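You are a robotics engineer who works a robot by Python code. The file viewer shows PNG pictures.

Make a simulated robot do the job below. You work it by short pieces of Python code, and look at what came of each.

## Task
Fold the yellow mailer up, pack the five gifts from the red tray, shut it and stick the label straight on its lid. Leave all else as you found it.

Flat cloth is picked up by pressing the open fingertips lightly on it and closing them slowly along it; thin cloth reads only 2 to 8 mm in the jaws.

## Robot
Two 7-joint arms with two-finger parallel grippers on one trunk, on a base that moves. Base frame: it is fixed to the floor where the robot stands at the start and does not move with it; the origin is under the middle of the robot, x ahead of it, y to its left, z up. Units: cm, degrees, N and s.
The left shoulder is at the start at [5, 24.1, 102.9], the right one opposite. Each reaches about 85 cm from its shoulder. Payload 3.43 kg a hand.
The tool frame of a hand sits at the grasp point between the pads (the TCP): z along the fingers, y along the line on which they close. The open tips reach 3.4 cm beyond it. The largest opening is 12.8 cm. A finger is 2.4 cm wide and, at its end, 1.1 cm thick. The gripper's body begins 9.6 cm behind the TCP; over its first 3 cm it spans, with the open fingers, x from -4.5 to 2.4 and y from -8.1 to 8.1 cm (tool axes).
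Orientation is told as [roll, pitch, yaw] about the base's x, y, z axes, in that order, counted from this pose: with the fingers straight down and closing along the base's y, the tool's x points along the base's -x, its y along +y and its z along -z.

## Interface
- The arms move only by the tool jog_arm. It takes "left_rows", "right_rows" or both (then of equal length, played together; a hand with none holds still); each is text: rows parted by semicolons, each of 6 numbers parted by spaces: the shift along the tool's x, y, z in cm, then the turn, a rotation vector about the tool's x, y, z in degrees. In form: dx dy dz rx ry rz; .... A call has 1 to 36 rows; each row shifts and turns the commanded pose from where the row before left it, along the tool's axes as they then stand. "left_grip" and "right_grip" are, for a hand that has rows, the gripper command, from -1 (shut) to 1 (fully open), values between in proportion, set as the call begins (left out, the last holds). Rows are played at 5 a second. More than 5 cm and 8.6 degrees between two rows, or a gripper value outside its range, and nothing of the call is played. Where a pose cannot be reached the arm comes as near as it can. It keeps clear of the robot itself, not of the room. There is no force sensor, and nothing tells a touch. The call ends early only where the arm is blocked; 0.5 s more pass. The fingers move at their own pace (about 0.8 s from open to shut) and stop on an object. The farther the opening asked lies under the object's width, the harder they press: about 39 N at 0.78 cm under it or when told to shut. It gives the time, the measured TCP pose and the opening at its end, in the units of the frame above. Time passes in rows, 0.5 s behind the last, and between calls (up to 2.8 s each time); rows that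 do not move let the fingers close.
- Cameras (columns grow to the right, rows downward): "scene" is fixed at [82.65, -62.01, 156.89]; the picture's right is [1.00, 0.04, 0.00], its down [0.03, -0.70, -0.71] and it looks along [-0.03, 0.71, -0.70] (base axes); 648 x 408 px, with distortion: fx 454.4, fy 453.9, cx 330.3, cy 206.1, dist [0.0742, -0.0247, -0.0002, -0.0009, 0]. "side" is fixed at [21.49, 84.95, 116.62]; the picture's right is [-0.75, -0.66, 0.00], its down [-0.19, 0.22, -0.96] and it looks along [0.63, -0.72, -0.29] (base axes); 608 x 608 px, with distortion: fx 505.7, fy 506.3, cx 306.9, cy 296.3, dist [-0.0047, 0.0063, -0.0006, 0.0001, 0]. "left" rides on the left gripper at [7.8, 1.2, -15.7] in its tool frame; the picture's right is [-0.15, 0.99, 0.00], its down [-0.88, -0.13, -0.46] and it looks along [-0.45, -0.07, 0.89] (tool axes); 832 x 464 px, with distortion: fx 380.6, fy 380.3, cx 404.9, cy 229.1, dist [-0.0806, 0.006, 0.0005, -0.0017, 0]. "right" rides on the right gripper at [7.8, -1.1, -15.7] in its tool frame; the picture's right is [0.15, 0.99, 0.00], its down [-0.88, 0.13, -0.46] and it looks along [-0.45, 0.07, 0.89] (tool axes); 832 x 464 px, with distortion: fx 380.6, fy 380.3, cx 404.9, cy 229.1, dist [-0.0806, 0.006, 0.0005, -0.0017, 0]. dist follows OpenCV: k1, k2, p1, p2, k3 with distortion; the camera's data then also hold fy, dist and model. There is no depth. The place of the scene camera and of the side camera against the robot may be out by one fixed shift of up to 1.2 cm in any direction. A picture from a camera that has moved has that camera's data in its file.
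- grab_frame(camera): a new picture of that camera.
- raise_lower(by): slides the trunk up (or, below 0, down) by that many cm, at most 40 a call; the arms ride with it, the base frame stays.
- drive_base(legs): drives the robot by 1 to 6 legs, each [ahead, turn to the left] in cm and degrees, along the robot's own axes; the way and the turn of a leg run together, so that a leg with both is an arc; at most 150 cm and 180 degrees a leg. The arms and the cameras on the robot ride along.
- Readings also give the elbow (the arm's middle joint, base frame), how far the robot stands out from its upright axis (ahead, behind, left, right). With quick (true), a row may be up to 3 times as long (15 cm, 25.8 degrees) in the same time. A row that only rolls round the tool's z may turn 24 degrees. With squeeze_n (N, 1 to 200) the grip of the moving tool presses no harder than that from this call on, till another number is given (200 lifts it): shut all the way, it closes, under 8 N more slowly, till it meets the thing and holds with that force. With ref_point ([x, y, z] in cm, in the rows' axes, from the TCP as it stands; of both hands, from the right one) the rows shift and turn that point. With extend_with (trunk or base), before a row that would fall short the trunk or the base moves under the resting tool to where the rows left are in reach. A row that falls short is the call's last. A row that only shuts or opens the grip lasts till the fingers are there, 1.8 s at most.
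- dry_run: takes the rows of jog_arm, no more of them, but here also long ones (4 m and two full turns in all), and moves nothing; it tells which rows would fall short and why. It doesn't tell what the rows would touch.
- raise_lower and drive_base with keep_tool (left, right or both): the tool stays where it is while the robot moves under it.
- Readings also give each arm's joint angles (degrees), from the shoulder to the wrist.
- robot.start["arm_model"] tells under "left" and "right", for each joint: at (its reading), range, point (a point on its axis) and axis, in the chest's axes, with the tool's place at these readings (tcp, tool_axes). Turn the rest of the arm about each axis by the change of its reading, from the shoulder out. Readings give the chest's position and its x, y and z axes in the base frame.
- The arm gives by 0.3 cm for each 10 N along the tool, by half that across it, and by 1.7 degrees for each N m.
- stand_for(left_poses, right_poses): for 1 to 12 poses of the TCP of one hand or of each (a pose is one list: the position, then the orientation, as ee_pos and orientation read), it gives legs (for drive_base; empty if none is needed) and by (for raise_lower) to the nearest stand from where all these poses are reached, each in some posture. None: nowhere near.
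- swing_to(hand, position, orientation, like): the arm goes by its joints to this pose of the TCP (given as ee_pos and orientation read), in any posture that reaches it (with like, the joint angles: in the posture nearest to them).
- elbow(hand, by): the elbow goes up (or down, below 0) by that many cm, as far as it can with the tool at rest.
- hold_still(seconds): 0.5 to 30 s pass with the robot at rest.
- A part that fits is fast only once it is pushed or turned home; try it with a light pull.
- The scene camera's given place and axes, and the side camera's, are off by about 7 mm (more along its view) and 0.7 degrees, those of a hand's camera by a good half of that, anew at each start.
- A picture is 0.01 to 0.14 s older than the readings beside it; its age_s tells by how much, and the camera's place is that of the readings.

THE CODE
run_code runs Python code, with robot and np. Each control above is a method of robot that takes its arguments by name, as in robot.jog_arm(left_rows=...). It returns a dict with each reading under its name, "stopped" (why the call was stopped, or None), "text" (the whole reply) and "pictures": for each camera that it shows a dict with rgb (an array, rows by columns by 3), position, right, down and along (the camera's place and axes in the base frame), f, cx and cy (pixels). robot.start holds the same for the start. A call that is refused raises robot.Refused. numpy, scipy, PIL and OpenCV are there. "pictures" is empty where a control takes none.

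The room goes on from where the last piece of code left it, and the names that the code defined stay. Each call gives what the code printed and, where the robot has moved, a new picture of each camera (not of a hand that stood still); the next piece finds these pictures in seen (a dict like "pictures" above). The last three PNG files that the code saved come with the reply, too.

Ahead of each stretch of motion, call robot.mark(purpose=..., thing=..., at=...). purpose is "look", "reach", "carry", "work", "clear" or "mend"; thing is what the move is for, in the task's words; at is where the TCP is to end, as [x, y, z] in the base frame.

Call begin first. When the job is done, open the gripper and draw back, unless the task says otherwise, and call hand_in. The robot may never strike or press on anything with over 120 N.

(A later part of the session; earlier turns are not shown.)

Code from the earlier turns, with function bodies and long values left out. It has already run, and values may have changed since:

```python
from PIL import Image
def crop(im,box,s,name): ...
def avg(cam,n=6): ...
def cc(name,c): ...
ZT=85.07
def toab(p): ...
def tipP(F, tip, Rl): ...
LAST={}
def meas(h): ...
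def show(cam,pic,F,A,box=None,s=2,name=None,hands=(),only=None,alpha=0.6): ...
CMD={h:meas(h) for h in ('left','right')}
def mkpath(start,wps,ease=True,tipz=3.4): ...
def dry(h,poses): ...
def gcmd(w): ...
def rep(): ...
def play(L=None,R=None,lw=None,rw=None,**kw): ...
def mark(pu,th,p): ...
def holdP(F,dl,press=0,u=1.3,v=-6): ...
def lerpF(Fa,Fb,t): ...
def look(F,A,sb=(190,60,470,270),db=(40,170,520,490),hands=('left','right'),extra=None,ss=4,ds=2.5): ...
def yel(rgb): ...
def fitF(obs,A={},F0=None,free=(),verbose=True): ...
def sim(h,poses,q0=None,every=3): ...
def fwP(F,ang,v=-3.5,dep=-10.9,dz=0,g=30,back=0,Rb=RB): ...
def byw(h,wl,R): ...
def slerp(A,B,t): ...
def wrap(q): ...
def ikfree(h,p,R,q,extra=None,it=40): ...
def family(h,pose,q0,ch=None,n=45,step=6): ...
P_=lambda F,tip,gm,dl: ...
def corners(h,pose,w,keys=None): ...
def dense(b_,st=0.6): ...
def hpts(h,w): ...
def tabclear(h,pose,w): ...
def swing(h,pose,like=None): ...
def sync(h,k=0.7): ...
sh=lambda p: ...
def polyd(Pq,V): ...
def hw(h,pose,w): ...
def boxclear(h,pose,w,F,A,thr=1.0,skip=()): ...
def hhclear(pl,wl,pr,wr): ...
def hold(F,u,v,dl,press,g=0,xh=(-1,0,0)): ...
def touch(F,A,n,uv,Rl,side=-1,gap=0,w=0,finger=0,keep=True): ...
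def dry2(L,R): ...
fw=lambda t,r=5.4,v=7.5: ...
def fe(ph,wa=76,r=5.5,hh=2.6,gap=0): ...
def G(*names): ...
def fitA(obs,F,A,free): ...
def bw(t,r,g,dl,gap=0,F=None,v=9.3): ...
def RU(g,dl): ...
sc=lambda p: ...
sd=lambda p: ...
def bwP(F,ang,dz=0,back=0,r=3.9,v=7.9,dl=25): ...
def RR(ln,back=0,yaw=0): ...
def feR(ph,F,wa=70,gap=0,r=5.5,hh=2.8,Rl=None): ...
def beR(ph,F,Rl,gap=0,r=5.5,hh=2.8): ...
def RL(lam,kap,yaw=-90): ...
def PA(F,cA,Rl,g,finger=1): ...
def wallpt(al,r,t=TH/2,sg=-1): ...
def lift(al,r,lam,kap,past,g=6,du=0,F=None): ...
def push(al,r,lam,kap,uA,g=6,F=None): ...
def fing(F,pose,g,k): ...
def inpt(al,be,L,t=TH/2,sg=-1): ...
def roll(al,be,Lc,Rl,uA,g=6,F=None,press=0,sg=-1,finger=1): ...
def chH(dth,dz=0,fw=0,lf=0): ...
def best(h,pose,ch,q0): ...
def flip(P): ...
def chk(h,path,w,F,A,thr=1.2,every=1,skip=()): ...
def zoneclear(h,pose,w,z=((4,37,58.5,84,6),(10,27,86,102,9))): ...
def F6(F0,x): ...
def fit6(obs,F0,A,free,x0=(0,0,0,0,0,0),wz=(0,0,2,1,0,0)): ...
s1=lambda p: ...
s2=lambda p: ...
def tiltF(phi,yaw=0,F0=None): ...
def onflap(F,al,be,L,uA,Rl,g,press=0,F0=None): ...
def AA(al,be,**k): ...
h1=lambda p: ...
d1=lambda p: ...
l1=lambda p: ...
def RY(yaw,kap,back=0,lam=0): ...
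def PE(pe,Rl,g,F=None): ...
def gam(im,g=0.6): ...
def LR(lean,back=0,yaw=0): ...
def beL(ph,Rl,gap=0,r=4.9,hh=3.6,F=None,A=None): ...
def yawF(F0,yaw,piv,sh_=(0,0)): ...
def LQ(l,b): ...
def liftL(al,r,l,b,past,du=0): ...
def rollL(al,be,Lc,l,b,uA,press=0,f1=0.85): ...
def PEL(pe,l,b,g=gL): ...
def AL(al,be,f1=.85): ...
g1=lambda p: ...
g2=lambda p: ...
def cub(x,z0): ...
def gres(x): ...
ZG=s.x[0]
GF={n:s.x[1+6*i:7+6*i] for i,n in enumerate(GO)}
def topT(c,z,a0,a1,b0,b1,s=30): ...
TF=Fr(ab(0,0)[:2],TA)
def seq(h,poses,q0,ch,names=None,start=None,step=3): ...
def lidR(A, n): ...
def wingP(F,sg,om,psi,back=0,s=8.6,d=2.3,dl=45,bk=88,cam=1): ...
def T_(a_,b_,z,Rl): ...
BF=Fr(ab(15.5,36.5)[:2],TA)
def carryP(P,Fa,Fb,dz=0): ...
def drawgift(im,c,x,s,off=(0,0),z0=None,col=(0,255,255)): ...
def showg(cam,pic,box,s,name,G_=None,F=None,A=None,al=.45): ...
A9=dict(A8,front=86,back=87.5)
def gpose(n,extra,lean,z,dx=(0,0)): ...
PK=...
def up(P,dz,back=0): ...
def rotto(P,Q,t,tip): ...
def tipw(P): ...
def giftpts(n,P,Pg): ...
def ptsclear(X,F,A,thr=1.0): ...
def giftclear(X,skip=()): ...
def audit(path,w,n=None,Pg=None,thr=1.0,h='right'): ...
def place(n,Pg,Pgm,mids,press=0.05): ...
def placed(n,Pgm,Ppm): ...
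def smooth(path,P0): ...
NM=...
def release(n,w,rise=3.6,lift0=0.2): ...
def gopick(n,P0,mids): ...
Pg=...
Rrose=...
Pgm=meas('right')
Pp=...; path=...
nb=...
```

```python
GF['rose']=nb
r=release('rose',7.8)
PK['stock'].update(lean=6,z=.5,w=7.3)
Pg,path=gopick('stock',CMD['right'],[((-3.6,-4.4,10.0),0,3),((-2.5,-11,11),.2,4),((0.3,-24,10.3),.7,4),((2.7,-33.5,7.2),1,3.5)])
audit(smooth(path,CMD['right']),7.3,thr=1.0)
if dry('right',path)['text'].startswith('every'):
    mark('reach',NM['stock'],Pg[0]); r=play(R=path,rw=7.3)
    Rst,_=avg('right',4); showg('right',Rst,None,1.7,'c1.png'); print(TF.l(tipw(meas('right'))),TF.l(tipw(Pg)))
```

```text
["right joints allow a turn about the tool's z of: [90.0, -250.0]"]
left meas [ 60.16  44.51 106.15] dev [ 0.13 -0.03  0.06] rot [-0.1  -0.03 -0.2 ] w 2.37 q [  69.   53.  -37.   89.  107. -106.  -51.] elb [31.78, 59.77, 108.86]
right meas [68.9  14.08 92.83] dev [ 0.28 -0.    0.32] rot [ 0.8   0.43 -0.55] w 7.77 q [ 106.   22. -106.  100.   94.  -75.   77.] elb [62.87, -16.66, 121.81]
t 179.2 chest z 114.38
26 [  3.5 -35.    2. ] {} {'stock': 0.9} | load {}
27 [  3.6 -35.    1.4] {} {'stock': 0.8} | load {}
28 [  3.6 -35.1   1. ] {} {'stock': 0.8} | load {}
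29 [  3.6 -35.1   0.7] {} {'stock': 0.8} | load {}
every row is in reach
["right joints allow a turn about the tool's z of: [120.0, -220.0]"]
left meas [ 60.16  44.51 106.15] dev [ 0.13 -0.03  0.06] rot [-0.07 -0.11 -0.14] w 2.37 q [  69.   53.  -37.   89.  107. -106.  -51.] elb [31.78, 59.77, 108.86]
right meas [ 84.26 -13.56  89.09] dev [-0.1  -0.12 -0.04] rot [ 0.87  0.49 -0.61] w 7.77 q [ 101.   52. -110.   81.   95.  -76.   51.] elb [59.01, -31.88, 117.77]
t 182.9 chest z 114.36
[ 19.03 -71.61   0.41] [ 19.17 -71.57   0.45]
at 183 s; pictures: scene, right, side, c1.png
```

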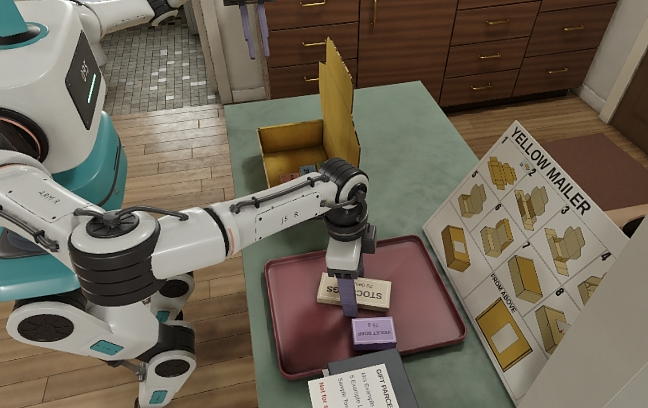

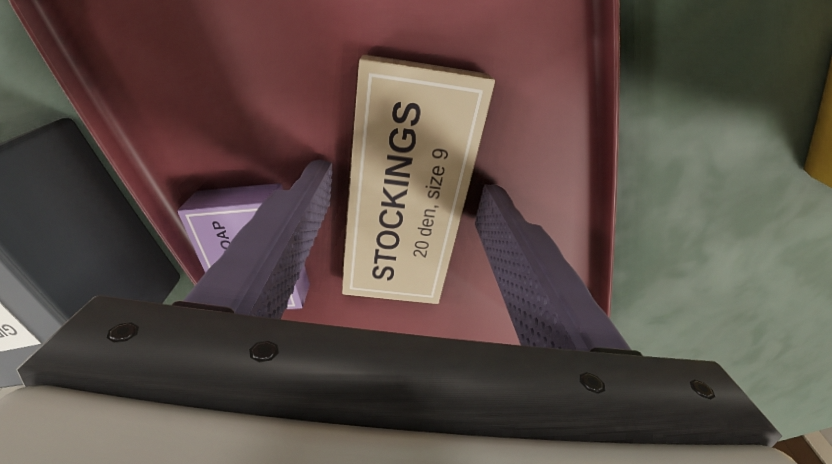

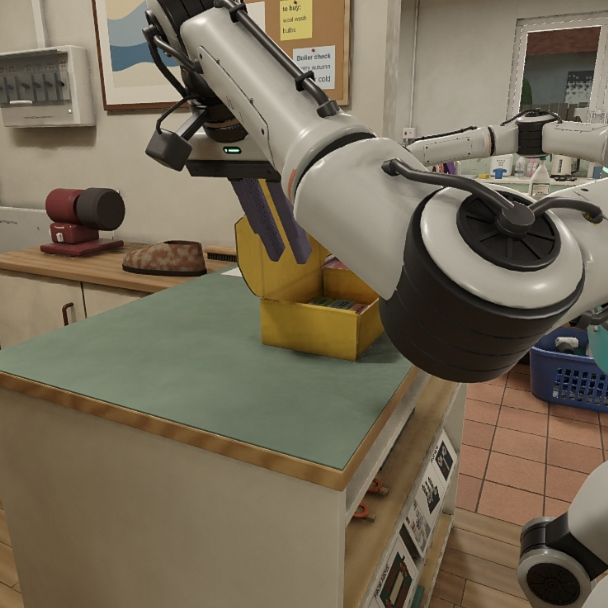

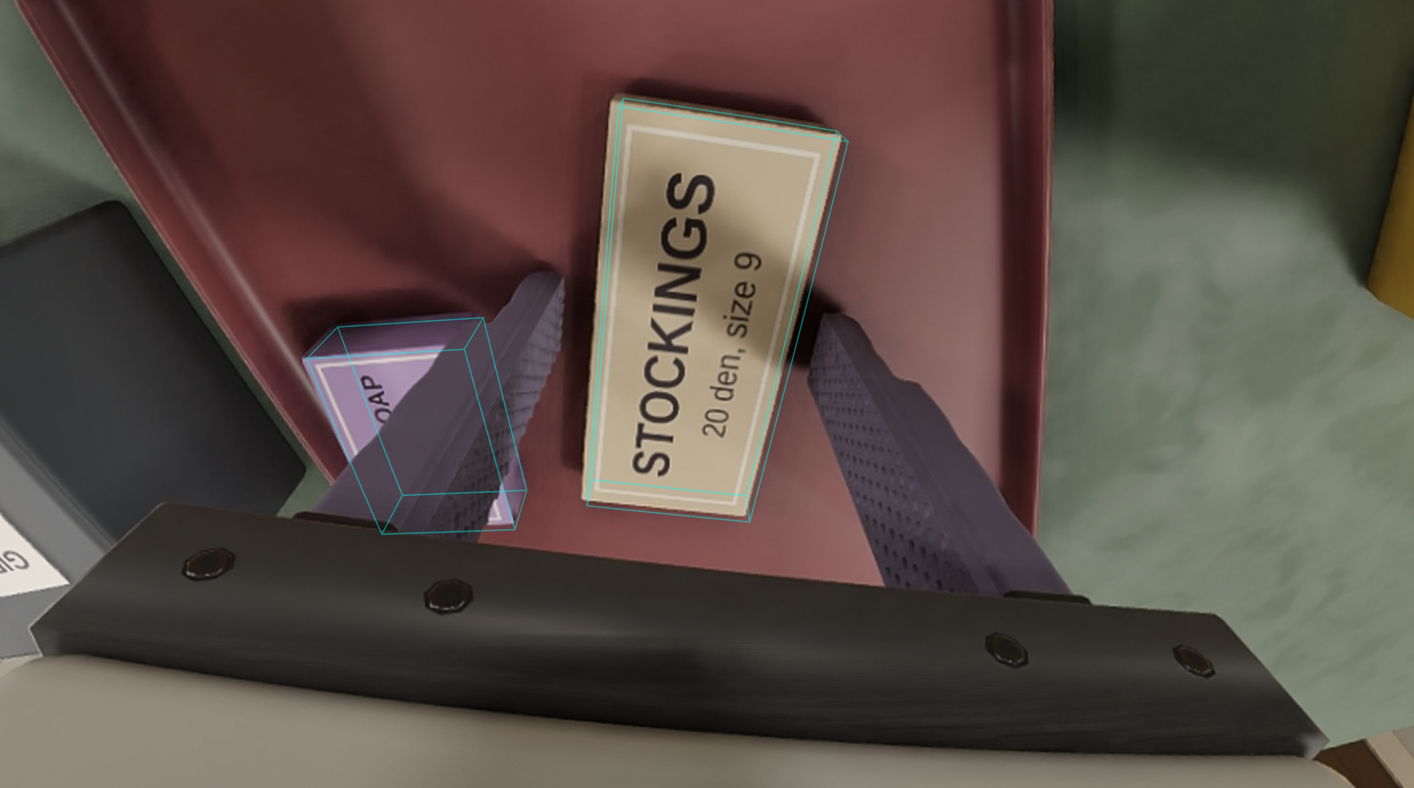

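```python
r=play(R=[Pg],rw=0,squeeze_n=12); Pgm=meas('right')
PK['stock']['to']=(0.35,5.85)
Pp,path=place('stock',Pg,Pgm,[((1.5,-31,7.8),0.2,3.2),((-0.7,-21,10.3),.7,4),((-0.5,1.5,10.0),1,4.2),((-0.1,5.8,8.3),1,2.6)],press=0.3)
audit(smooth(path,Pg)[6:],5.7,'stock',Pg,thr=.9); print([hhclear(CMD['left'],2.4,P,5.7)[0] for P in path[-8:]])
if 5.3<LAST['right_width']<6 and dry('right',path)['text'].startswith('every'):
    mark('carry',NM['stock'],Pp[0]); r=play(R=path); print(BF.l(tipw(meas('right'))))
    nb,cl=placed('stock',Pgm,meas('right')); print(cl)
    showg('right',G('right')['right'],None,1.7,'c1.png',{'bath':GF['bath'],'col':GF['col'],'rose':GF['rose'],'stock':nb},BF,A9,.3)
```

```text
["right joints allow a turn about the tool's z of: [120.0, -220.0]"]
left meas [ 60.16  44.51 106.15] dev [ 0.13 -0.03  0.06] rot [-0.1  -0.03 -0.2 ] w 2.37 q [  69.   53.  -37.   89.  107. -106.  -51.] elb [31.78, 59.77, 108.86]
right meas [ 84.26 -13.56  89.08] dev [-0.1  -0.12 -0.05] rot [ 0.87  0.49 -0.61] w 5.68 q [ 101.   52. -110.   81.   95.  -76.   51.] elb [59.01, -31.88, 117.77]
t 184.5 chest z 114.36
27 [0.2 5.8 3.3] {'inL': (0.8, 'finp')} {} | load {}
28 [0.3 5.8 2.5] {'inL': (0.8, 'finp')} {'col': 0.6} | load {}
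29 [0.3 5.8 1.7] {'inL': (0.8, 'finp')} {'col': 0.5} | load {}
30 [0.3 5.8 1.1] {'inL': (0.8, 'finp')} {'col': 0.5} | load {'floor': 0.8}
31 [0.4 5.8 0.6] {'floor': (0.5, 'tipp'), 'inL': (0.8, 'finp')} {'col': 0.5} | load {'floor': 0.3}
32 [0.4 5.8 0.3] {'floor': (0.2, 'tipp'), 'inL': (0.8, 'finp')} {'col': 0.5} | load {'floor': 0.0}
33 [0.4 5.8 0.1] {'floor': (0.0, 'tipp'), 'inL': (0.8, 'finp')} {'col': 0.5} | load {'floor': 0.0}
[16.4, 13.9, 12.5, 12.4, 12.4, 12.4, 12.4, 12.4]
every row is in reach
["right joints allow a turn about the tool's z of: [100.0, -240.0]"]
left meas [ 60.16  44.52 106.15] dev [ 0.13 -0.02  0.06] rot [-0.1  -0.03 -0.2 ] w 2.37 q [  70.   53.  -37.   89.  107. -106.  -51.] elb [31.78, 59.69, 108.78]
right meas [70.38 24.98 89.  ] dev [0.21 0.03 0.35] rot [ 0.91  0.46 -0.5 ] w 5.69 q [  99.    0. -107.   69.  100.  -75.   68.] elb [61.89, -4.63, 118.26]
t 188.9 chest z 114.12
[0.55 5.88 0.32]
[0.72 5.99 0.05]
at 189 s; pictures: scene, right, side, c1.png
```

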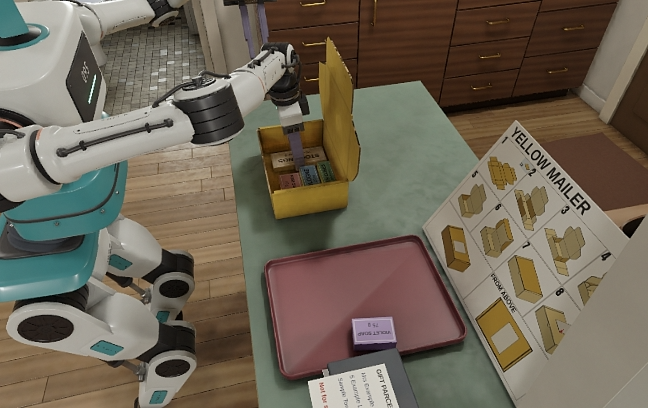

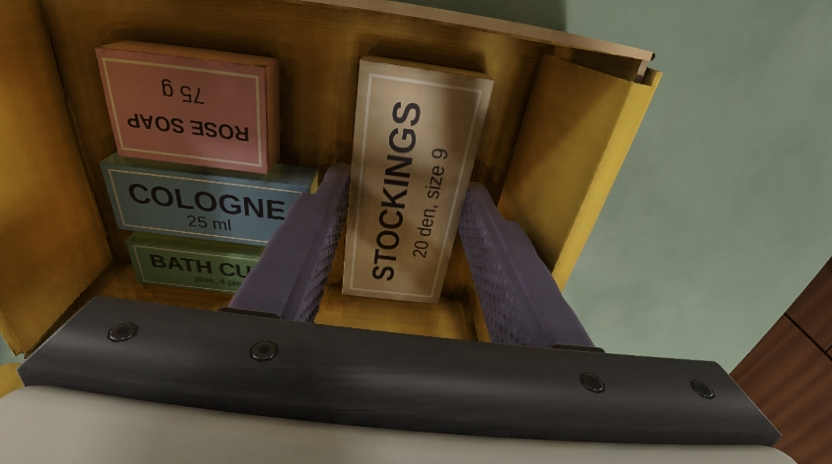

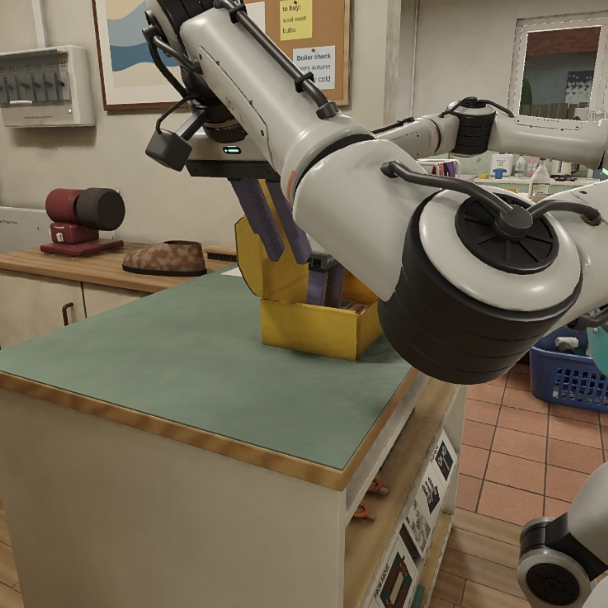

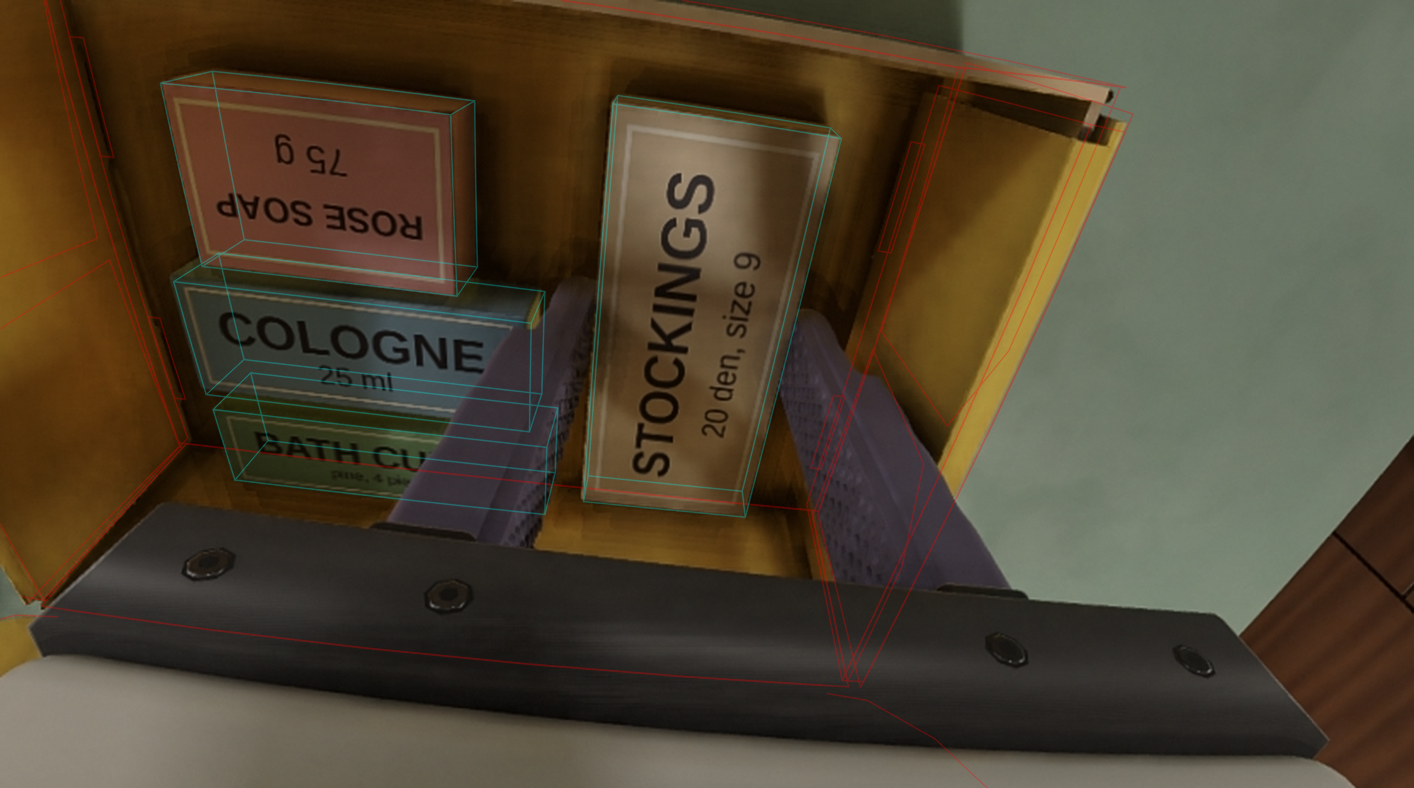

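```python
GF['stock']=nb
Sv,_=avg('scene',6)
cs=[cc('scene',Sv),cc('right',Rst),cc('right',Rrose)]
ims=[topT(c,ZT+1.6,4,28,76,88,36) for c in cs]
Image.fromarray(np.hstack(ims)).save('c1.png')
C=cub(GF['violet'],ZG); print(toab(C[:4]).round(2),toab(np.r_[GF['violet'][:2],0]))
```

```text
[[23.95 79.26]
 [22.99 83.92]
 [16.06 82.5 ]
 [17.02 77.83]] [20.   80.88]
at 189 s; pictures: c1.png
```

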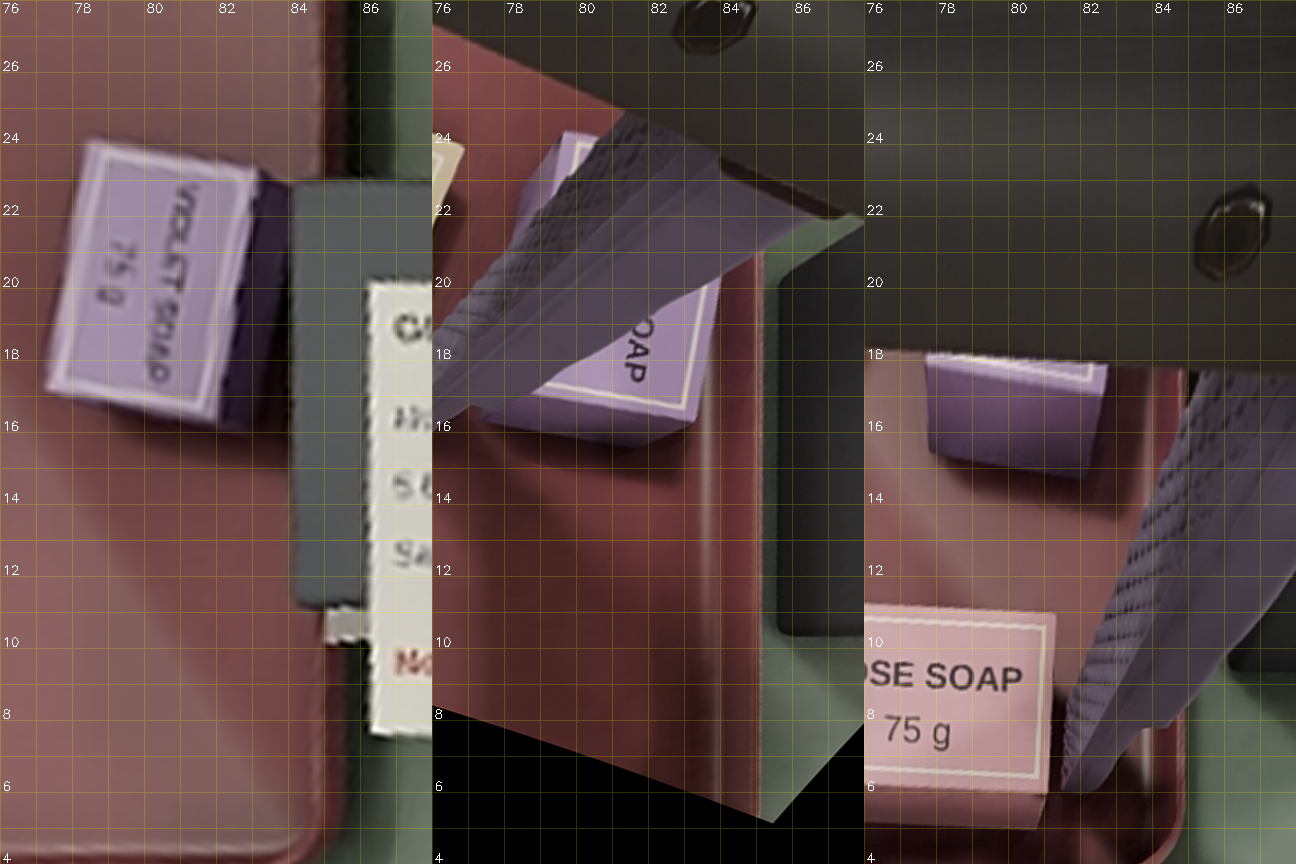

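```python
r=release('stock',6.3,rise=4.2)
PK['violet'].update(extra=90,lean=0,z=.55,w=8.5,dx=(-.1,0.1),to=(-0.7,5.9),zb=1.4)
Pg,path=gopick('violet',CMD['right'],[((-0.6,3.5,9.6),0.05,3),((-1,-8,10.8),.3,4.2),((0.3,-26,10.3),.7,4.2),((3.8,-41.5,7.6),.98,3.8)])
wv=[min(8.5,6.3+max(0,i-3)*0.8) for i in range(60)]
for i,P in enumerate(smooth(path,CMD['right'])):
    b_=boxclear('right',P,wv[i],BF,A9,1.0)
    if b_: print(i,BF.l(tipw(P)).round(1),b_)
print([zoneclear('right',P,8.5,z=((8,23,86.5,104,8.5),)) for P in path[-6:]], giftclear(hw('right',Pg,8.5)[0]))
ok=dry('right',path)['text'].startswith('every'); q=sim('right',path,every=5)
```

```text
["right joints allow a turn about the tool's z of: [120.0, -240.0]"]
left meas [ 60.16  44.51 106.15] dev [ 0.13 -0.03  0.06] rot [-0.1  -0.03 -0.2 ] w 2.37 q [  70.   53.  -37.   89.  107. -106.  -51.] elb [31.78, 59.69, 108.78]
right meas [69.97 24.74 93.35] dev [ 0.23 -0.09  0.33] rot [ 0.86  0.24 -0.51] w 6.27 q [ 103.    2. -104.   71.  101.  -79.   68.] elb [61.72, -5.35, 120.65]
t 190.6 chest z 114.12
[6.3, 4.8, 3.7, 3.7, 3.7, 3.7] {'violet': 0.6}
every row is in reach
0 [ 104.    2. -103.   72.  102.  -80.   67.] elb [ 35. -23.   7.] wr [49.  3.  4.] 0.0 0.0
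5 [ 109.   30. -100.   89.  103.  -87.   30.] elb [ 32. -38.   9.] wr [ 49. -13.   9.] 0.0 0.0
10 [ 106.   50. -101.   82.  100.  -92.  -30.] elb [ 26. -47.   6.] wr [ 52. -33.   8.] 0.0 0.0
15 [  99.   51. -103.   57.   98.  -88.  -73.] elb [ 26. -47.   3.] wr [ 56. -46.   2.] 0.0 0.0
18 [  95.   51. -103.   57.   98.  -84.  -73.] elb [ 26. -47.   1.] wr [ 56. -46.  -1.] 0.0 0.0
at 191 s; pictures: scene, right, side
```

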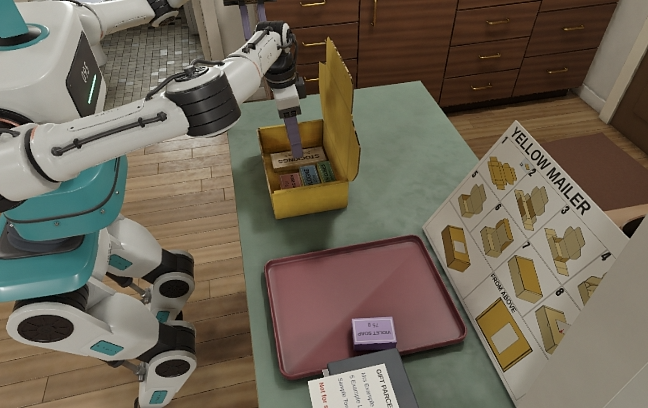

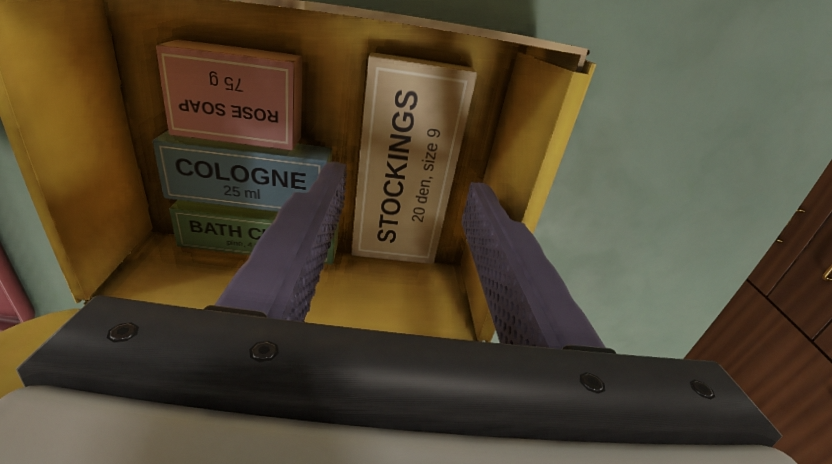

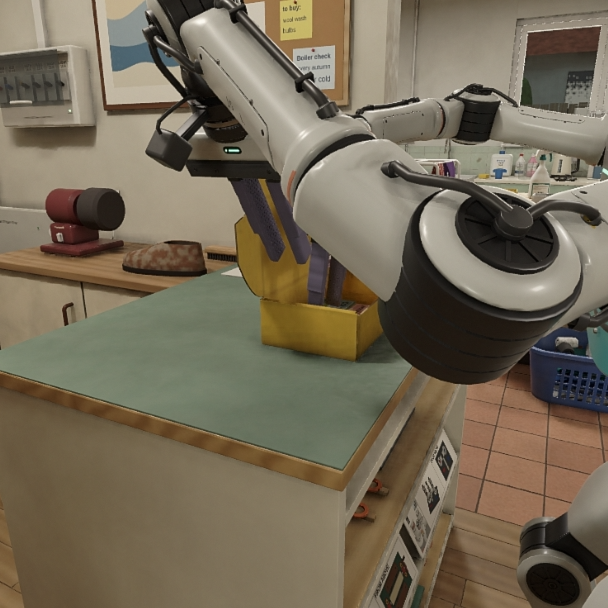

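```python
print(PK['violet'], NM)
print(len(path), [np.round(toab(p[0]),1) for p in path][:40])
print(CMD)
```

```text
{'extra': 90, 'lean': 0, 'z': 0.55, 'w': 8.5, 'dx': (-0.1, 0.1), 'to': (-0.7, 5.9), 'zb': 1.4, 'wr': 5.7} {'bath': 'gift: bath cubes', 'col': 'gift: cologne', 'rose': 'gift: rose soap', 'stock': 'gift: stockings', 'violet': 'gift: violet soap'}
19 [array([14.9, 31.2]), array([14.7, 32.4]), array([14.5, 35.2]), array([14.4, 39.3]), array([14.3, 43.4]), array([14.5, 47.5]), array([14.8, 51.5]), array([15.1, 55.6]), array([15.5, 59.7]), array([16. , 63.6]), array([16.8, 67.2]), array([17.6, 70.8]), array([18.4, 74.3]), array([19.3, 77.9]), array([19.7, 79.7]), array([19.9, 80.8]), array([19.9, 80.8]), array([19.9, 80.8]), array([19.9, 80.8])]
{'left': (array([ 60.03,  44.54, 106.09]), array([[-0.22,  0.96,  0.15],
       [ 0.79,  0.27, -0.55],
       [-0.57, -0.  , -0.82]])), 'right': (array([69.74, 24.83, 93.02]), array([[-0.96, -0.27,  0.1 ],
       [-0.27,  0.96,  0.03],
       [-0.1 ,  0.  , -0.99]]))}
at 191 s; pictures: none, as the robot has not moved
```

```python
for P in [CMD['right']]+path[:8]:
    t=BF.l(tipw(P)); y=BF.R.T@P[1][:,1]
    print(np.round(t,2), np.round(y,2), 'outer left finger v at w=8.5:', round(t[1]+ (4.25+1.1)*y[1]+1.2*abs(y[0]),2))
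print(GF)
```

```text
[-0.09  5.85  4.34] [0. 1. 0.] outer left finger v at w=8.5: 11.2
[-0.22  5.25  5.67] [-0.02  1.   -0.  ] outer left finger v at w=8.5: 10.62
[-0.48  4.06  8.34] [-0.05  1.   -0.  ] outer left finger v at w=8.5: 9.47
[-0.67  1.35  9.82] [-0.13  0.99 -0.01] outer left finger v at w=8.5: 6.81
[-0.82 -2.73 10.25] [-0.25  0.97 -0.01] outer left finger v at w=8.5: 2.75
[-0.96 -6.81 10.68] [-0.37  0.93 -0.01] outer left finger v at w=8.5: -1.39
[ -0.79 -10.89  10.72] [-0.48  0.88 -0.02] outer left finger v at w=8.5: -5.62
[ -0.5  -14.98  10.61] [-0.58  0.81 -0.02] outer left finger v at w=8.5: -9.94
[ -0.2  -19.07  10.49] [-0.68  0.73 -0.02] outer left finger v at w=8.5: -14.33
{'bath': array([ 78.21,  17.73, -74.49,  10.41,   2.89,   2.18,  85.3 ]), 'stock': array([70.82, 25.28, 15.71, 13.03,  5.73,  1.38, 85.3 ]), 'col': array([ 74.6 ,  16.38, -74.56,   9.98,   3.77,   2.13,  85.3 ]), 'violet': array([ 88.01, -22.22,   3.96,   7.07,   4.76,   2.03]), 'rose': array([ 70.14,  14.57, -74.61,   7.02,   4.74,   2.08,  85.3 ])}
at 191 s; pictures: none, as the robot has not moved
```

```python
mark('reach',NM['violet'],Pg[0]); r=play(R=path,rw=8.5)
```

```text
["right joints allow a turn about the tool's z of: [240.0, -100.0]"]
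left meas [ 60.16  44.51 106.15] dev [ 0.13 -0.03  0.06] rot [-0.07 -0.11 -0.14] w 2.37 q [  69.   53.  -37.   89.  107. -106.  -51.] elb [31.5, 59.75, 108.65]
right meas [ 87.86 -22.3   89.12] dev [-0.03 -0.15 -0.08] rot [ 0.57  0.44 -0.56] w 8.44 q [  94.   51. -102.   57.   98.  -84.  -73.] elb [59.31, -31.26, 115.25]
t 194.9 chest z 114.21
at 195 s; pictures: scene, right, side
```

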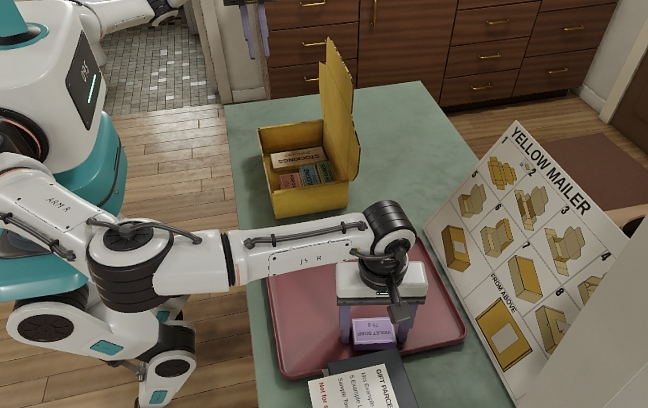

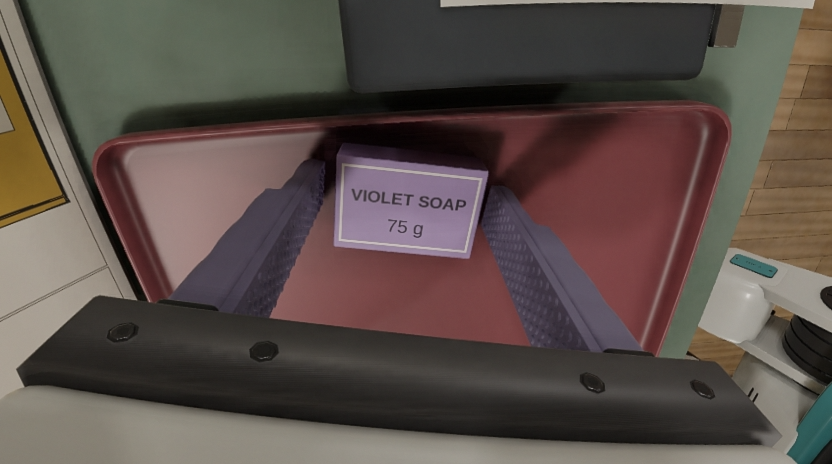

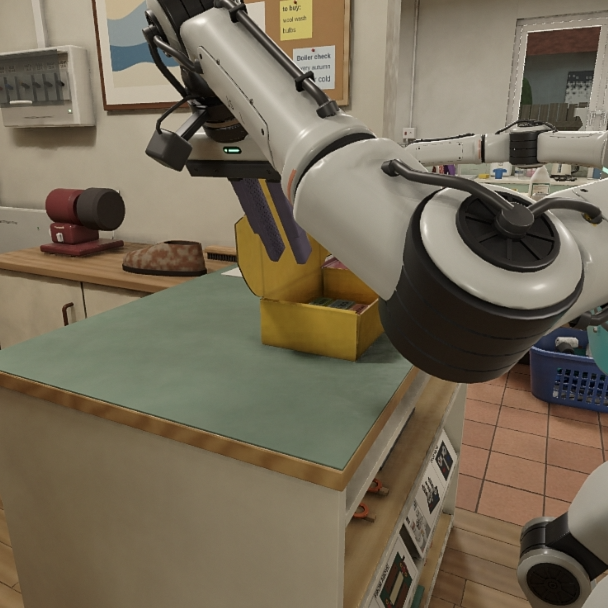

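```python
Rvi=avg('right'); Svi=avg('scene')
r=play(R=[Pg],rw=0,squeeze_n=12); Pgm=meas('right')
```

```text
["right joints allow a turn about the tool's z of: [240.0, -100.0]"]
left meas [ 60.16  44.51 106.15] dev [ 0.13 -0.03  0.06] rot [-0.1  -0.03 -0.2 ] w 2.37 q [  69.   53.  -37.   89.  107. -106.  -51.] elb [31.5, 59.75, 108.65]
right meas [ 87.86 -22.27  89.12] dev [-0.03 -0.12 -0.08] rot [ 0.58  0.34 -0.56] w 7.06 q [  94.   51. -102.   57.   98.  -84.  -73.] elb [59.31, -31.26, 115.25]
t 196.6 chest z 114.21
at 197 s; pictures: scene, right, side
```

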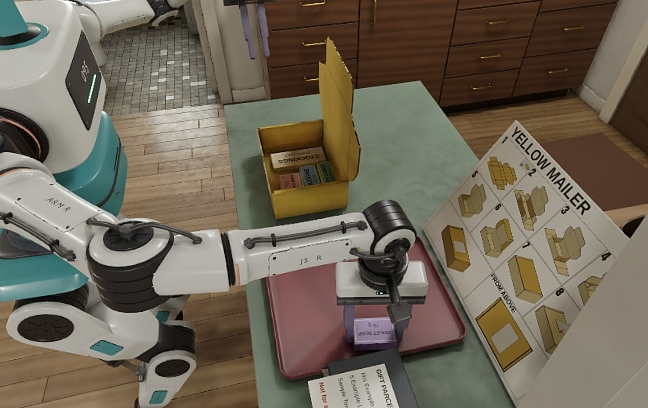

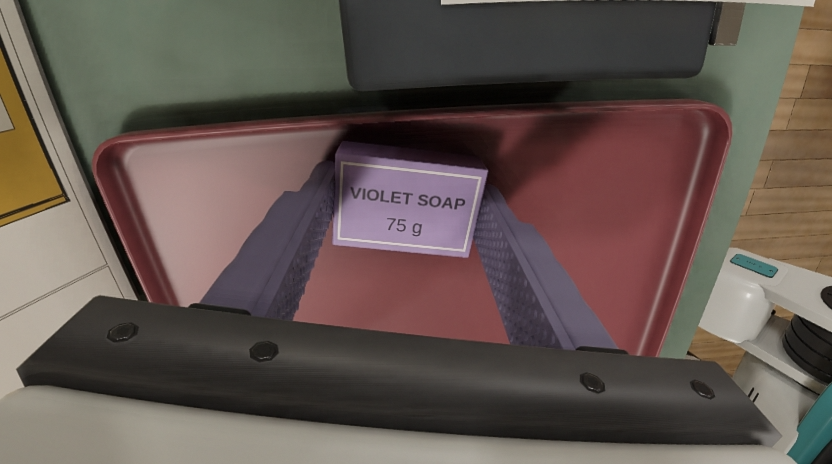

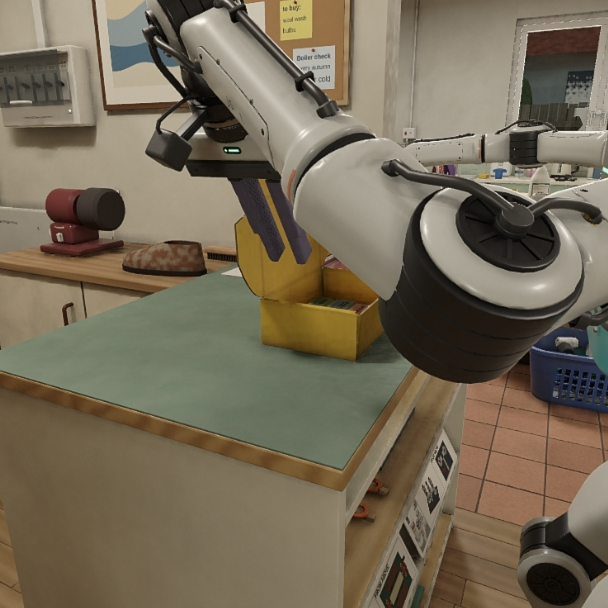

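```python
k=PK['violet']; hz=tipw(Pgm)[2]-ZG; print('hz',hz)
def vplace(to,back=0,press=0.3):
    Pp=tipP(BF,[*to,1.4+hz-press],RR(0,back,90)); tg=BF.l(tipw(Pg))
    mids=[((tg[0]-1.2,tg[1]+9,8.5),0.15,3.2),((-1.6,-19,11.0),0.7,4.0),((-1.5,-8,10.8),1,4.0),((-1.2,2.5,8.8),1,3.6)]
    wp=[(*rotto(Pg,Pp,0,BF.w(tg+[0,0.3,3.2])),2.0,8.5)]+[(*rotto(Pg,Pp,t,BF.w(p)),sp,8.5) for p,t,sp in mids]+[(*up(Pp,2.4),2.4),(*Pp,1.1)]
    return Pp,mkpath(Pg,wp)
Pp,path=vplace((-1.2,5.9))
print(len(path)); audit(path,7.06,'violet',Pgm,thr=1.5)
print('open', boxclear('right',Pp,7.9,BF,A9,1.5), boxclear('right',up(Pp,4),7.9,BF,A9,1.5))
r=dry('right',path)
```

```text
hz 0.2895917731067783
21
19 [-1.2  5.9  1.9] {} {'stock': 0.5} | load {'stock': 0.2}
20 [-1.2  5.9  1.4] {'floor': (1.4, 'tipp')} {'stock': 0.0} | load {'floor': 1.1, 'stock': 0.0}
open {'floor': (1.4, 'tipp'), 'front': (1.5, 'finp')} {}
every row is in reach
at 197 s; pictures: scene, side
```

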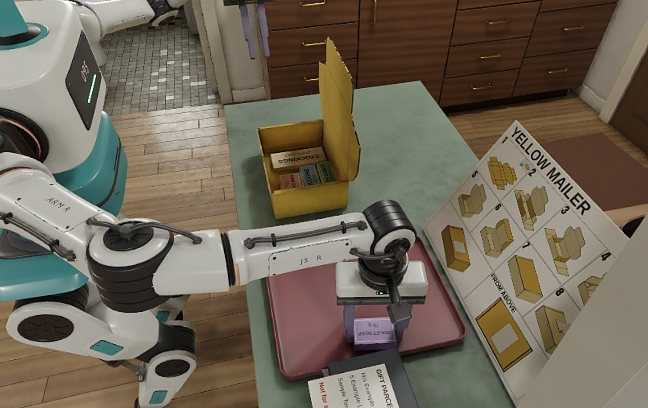

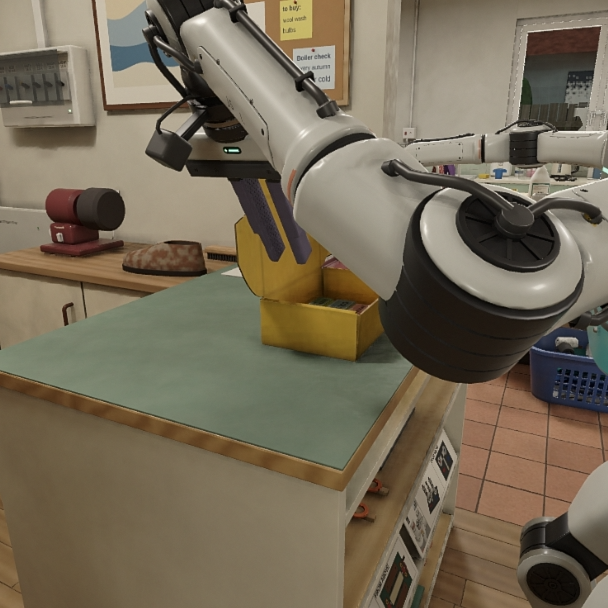

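```python
mark('carry',NM['violet'],Pp[0]); r=play(R=path); Ppm=meas('right')
print(placed('violet',Pgm,Ppm), BF.l(tipw(Ppm)))
```

```text
["right joints allow a turn about the tool's z of: [200.0, -140.0]"]
left meas [ 60.16  44.51 106.15] dev [ 0.13 -0.03  0.06] rot [-0.1  -0.03 -0.2 ] w 2.37 q [  69.   53.  -37.   89.  107. -106.  -51.] elb [31.4, 59.55, 108.82]
right meas [69.15 24.78 90.6 ] dev [0.15 0.11 0.51] rot [ 0.94  0.36 -0.2 ] w 7.0 q [  96.    0. -100.   65.  100.  -83.  -26.] elb [62.09, -4.77, 117.14]
t 201.3 chest z 114.16
(array([69.3 , 24.89, 15.96,  7.07,  4.76,  2.03, 86.7 ]), array([-0.86,  6.03,  1.61])) [-1.03  6.02  1.9 ]
at 201 s; pictures: scene, right, side
```

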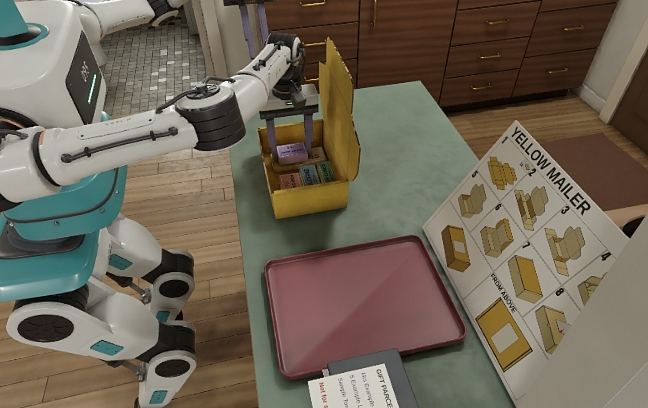

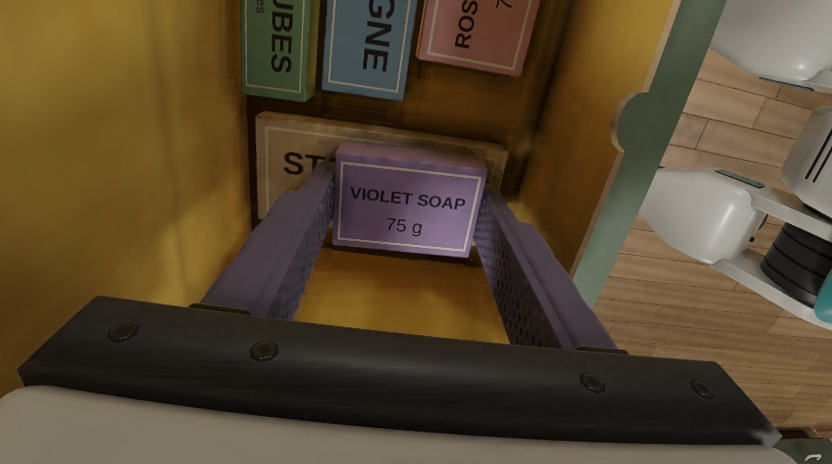

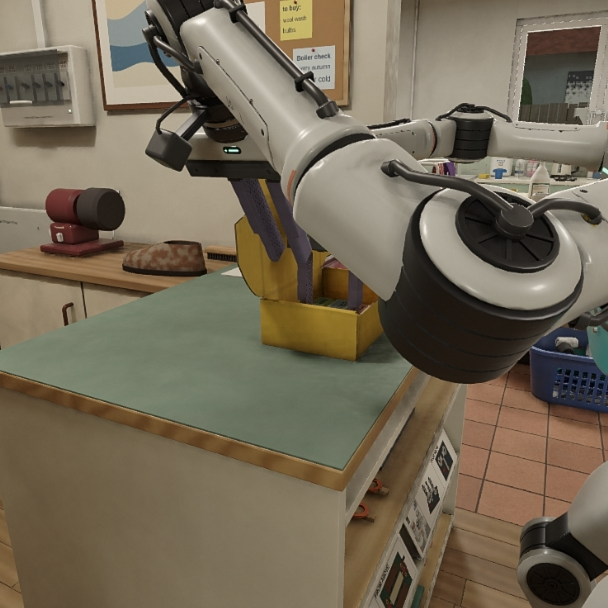

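View card.png

```text
The path card.png is not an absolute path, it should start with `/`. Maybe you meant /card.png?
```

```python
import os
print(os.getcwd()); Image.open('card.png').save('c1.png'); print(Image.open('card.png').size)
```

```text
/workdir/runs/start0
(1152, 1912)
at 201 s; pictures: c1.png
```

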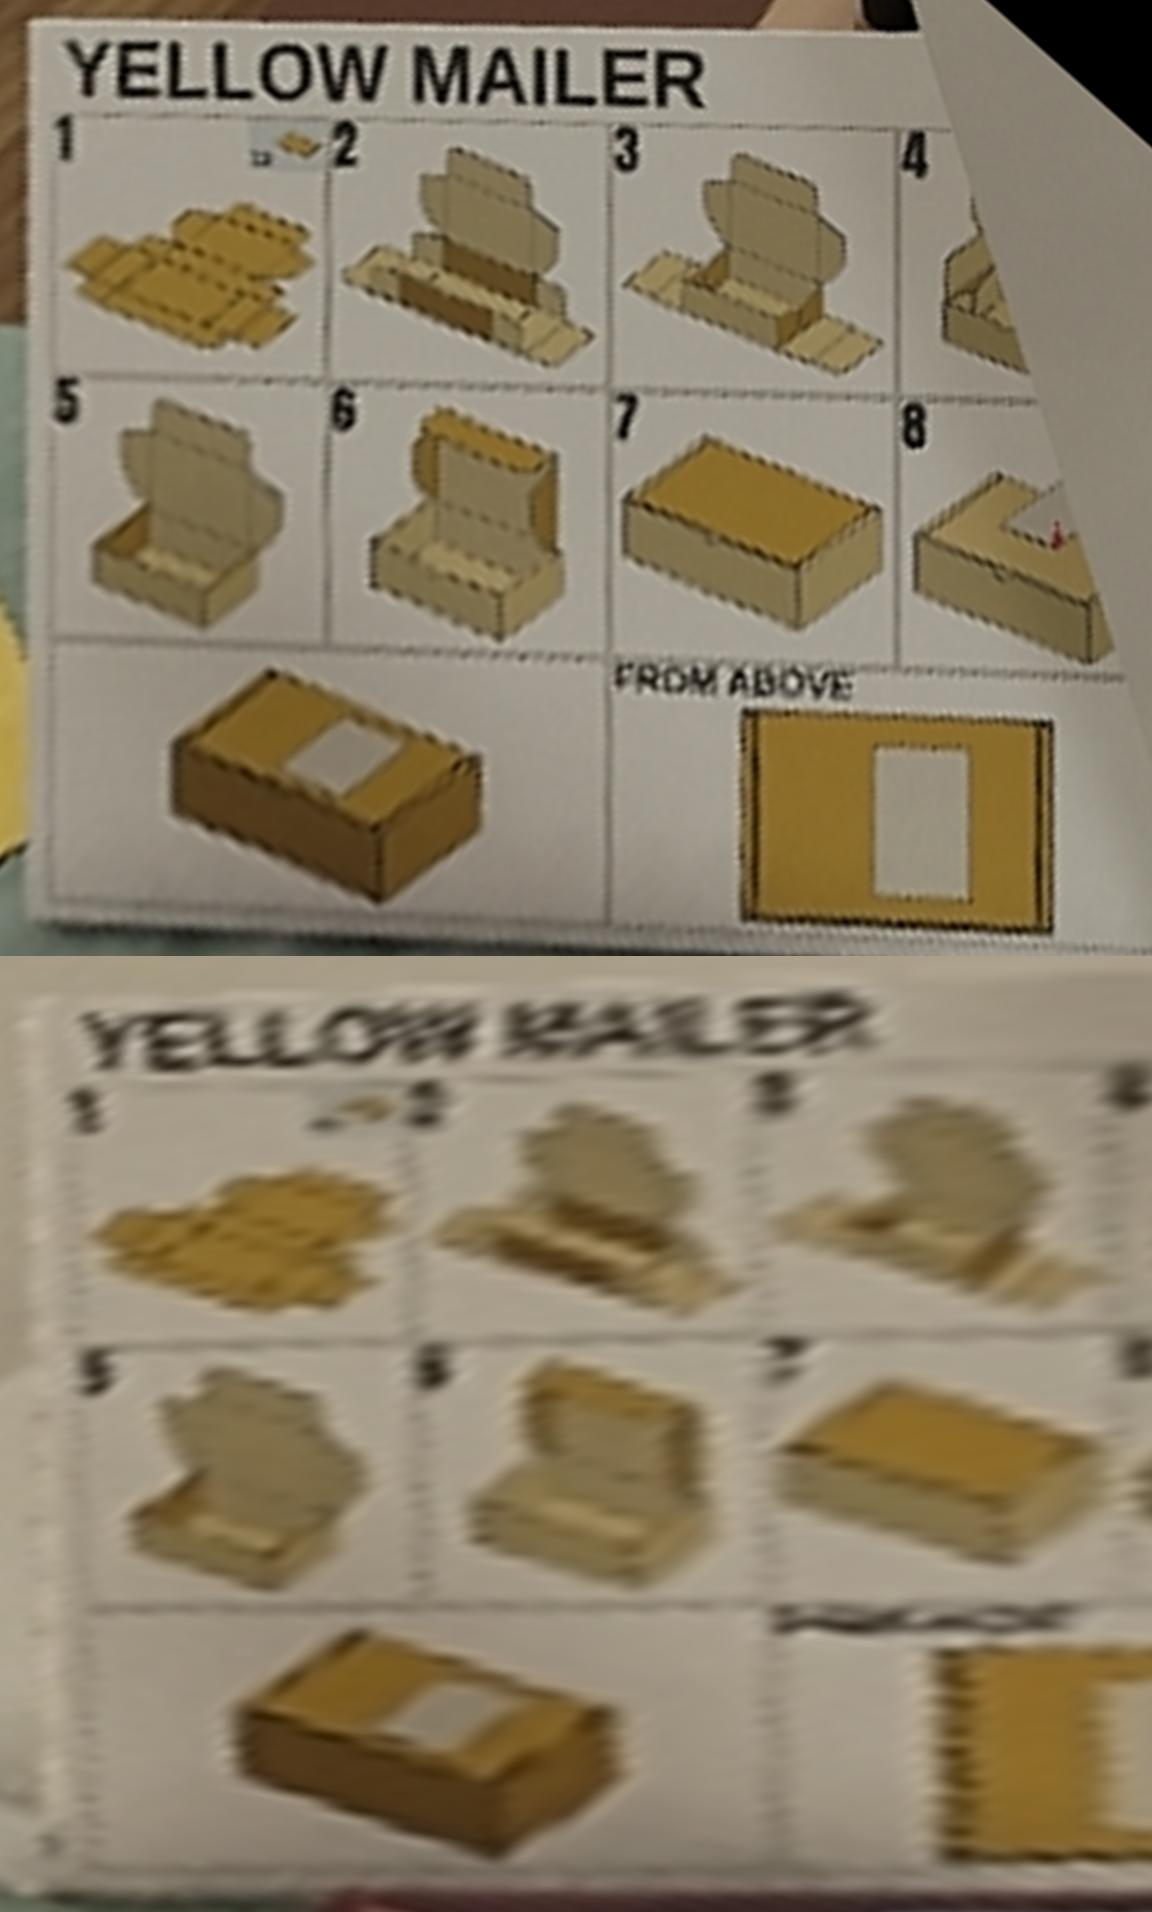

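```python
Sx=avg('scene')[0]; Dx=avg('side')[0]
crop(Sx['rgb'],(240,25,380,230),6,'c1.png')
show('scene',Sx,BF,A9,(240,25,380,230),6,'c2.png',alpha=0.5)
show('side',Dx,BF,A9,(200,130,400,380),4.5,'c3.png',alpha=0.5)
```

```text
at 201 s; pictures: c1.png, c2.png, c3.png
```

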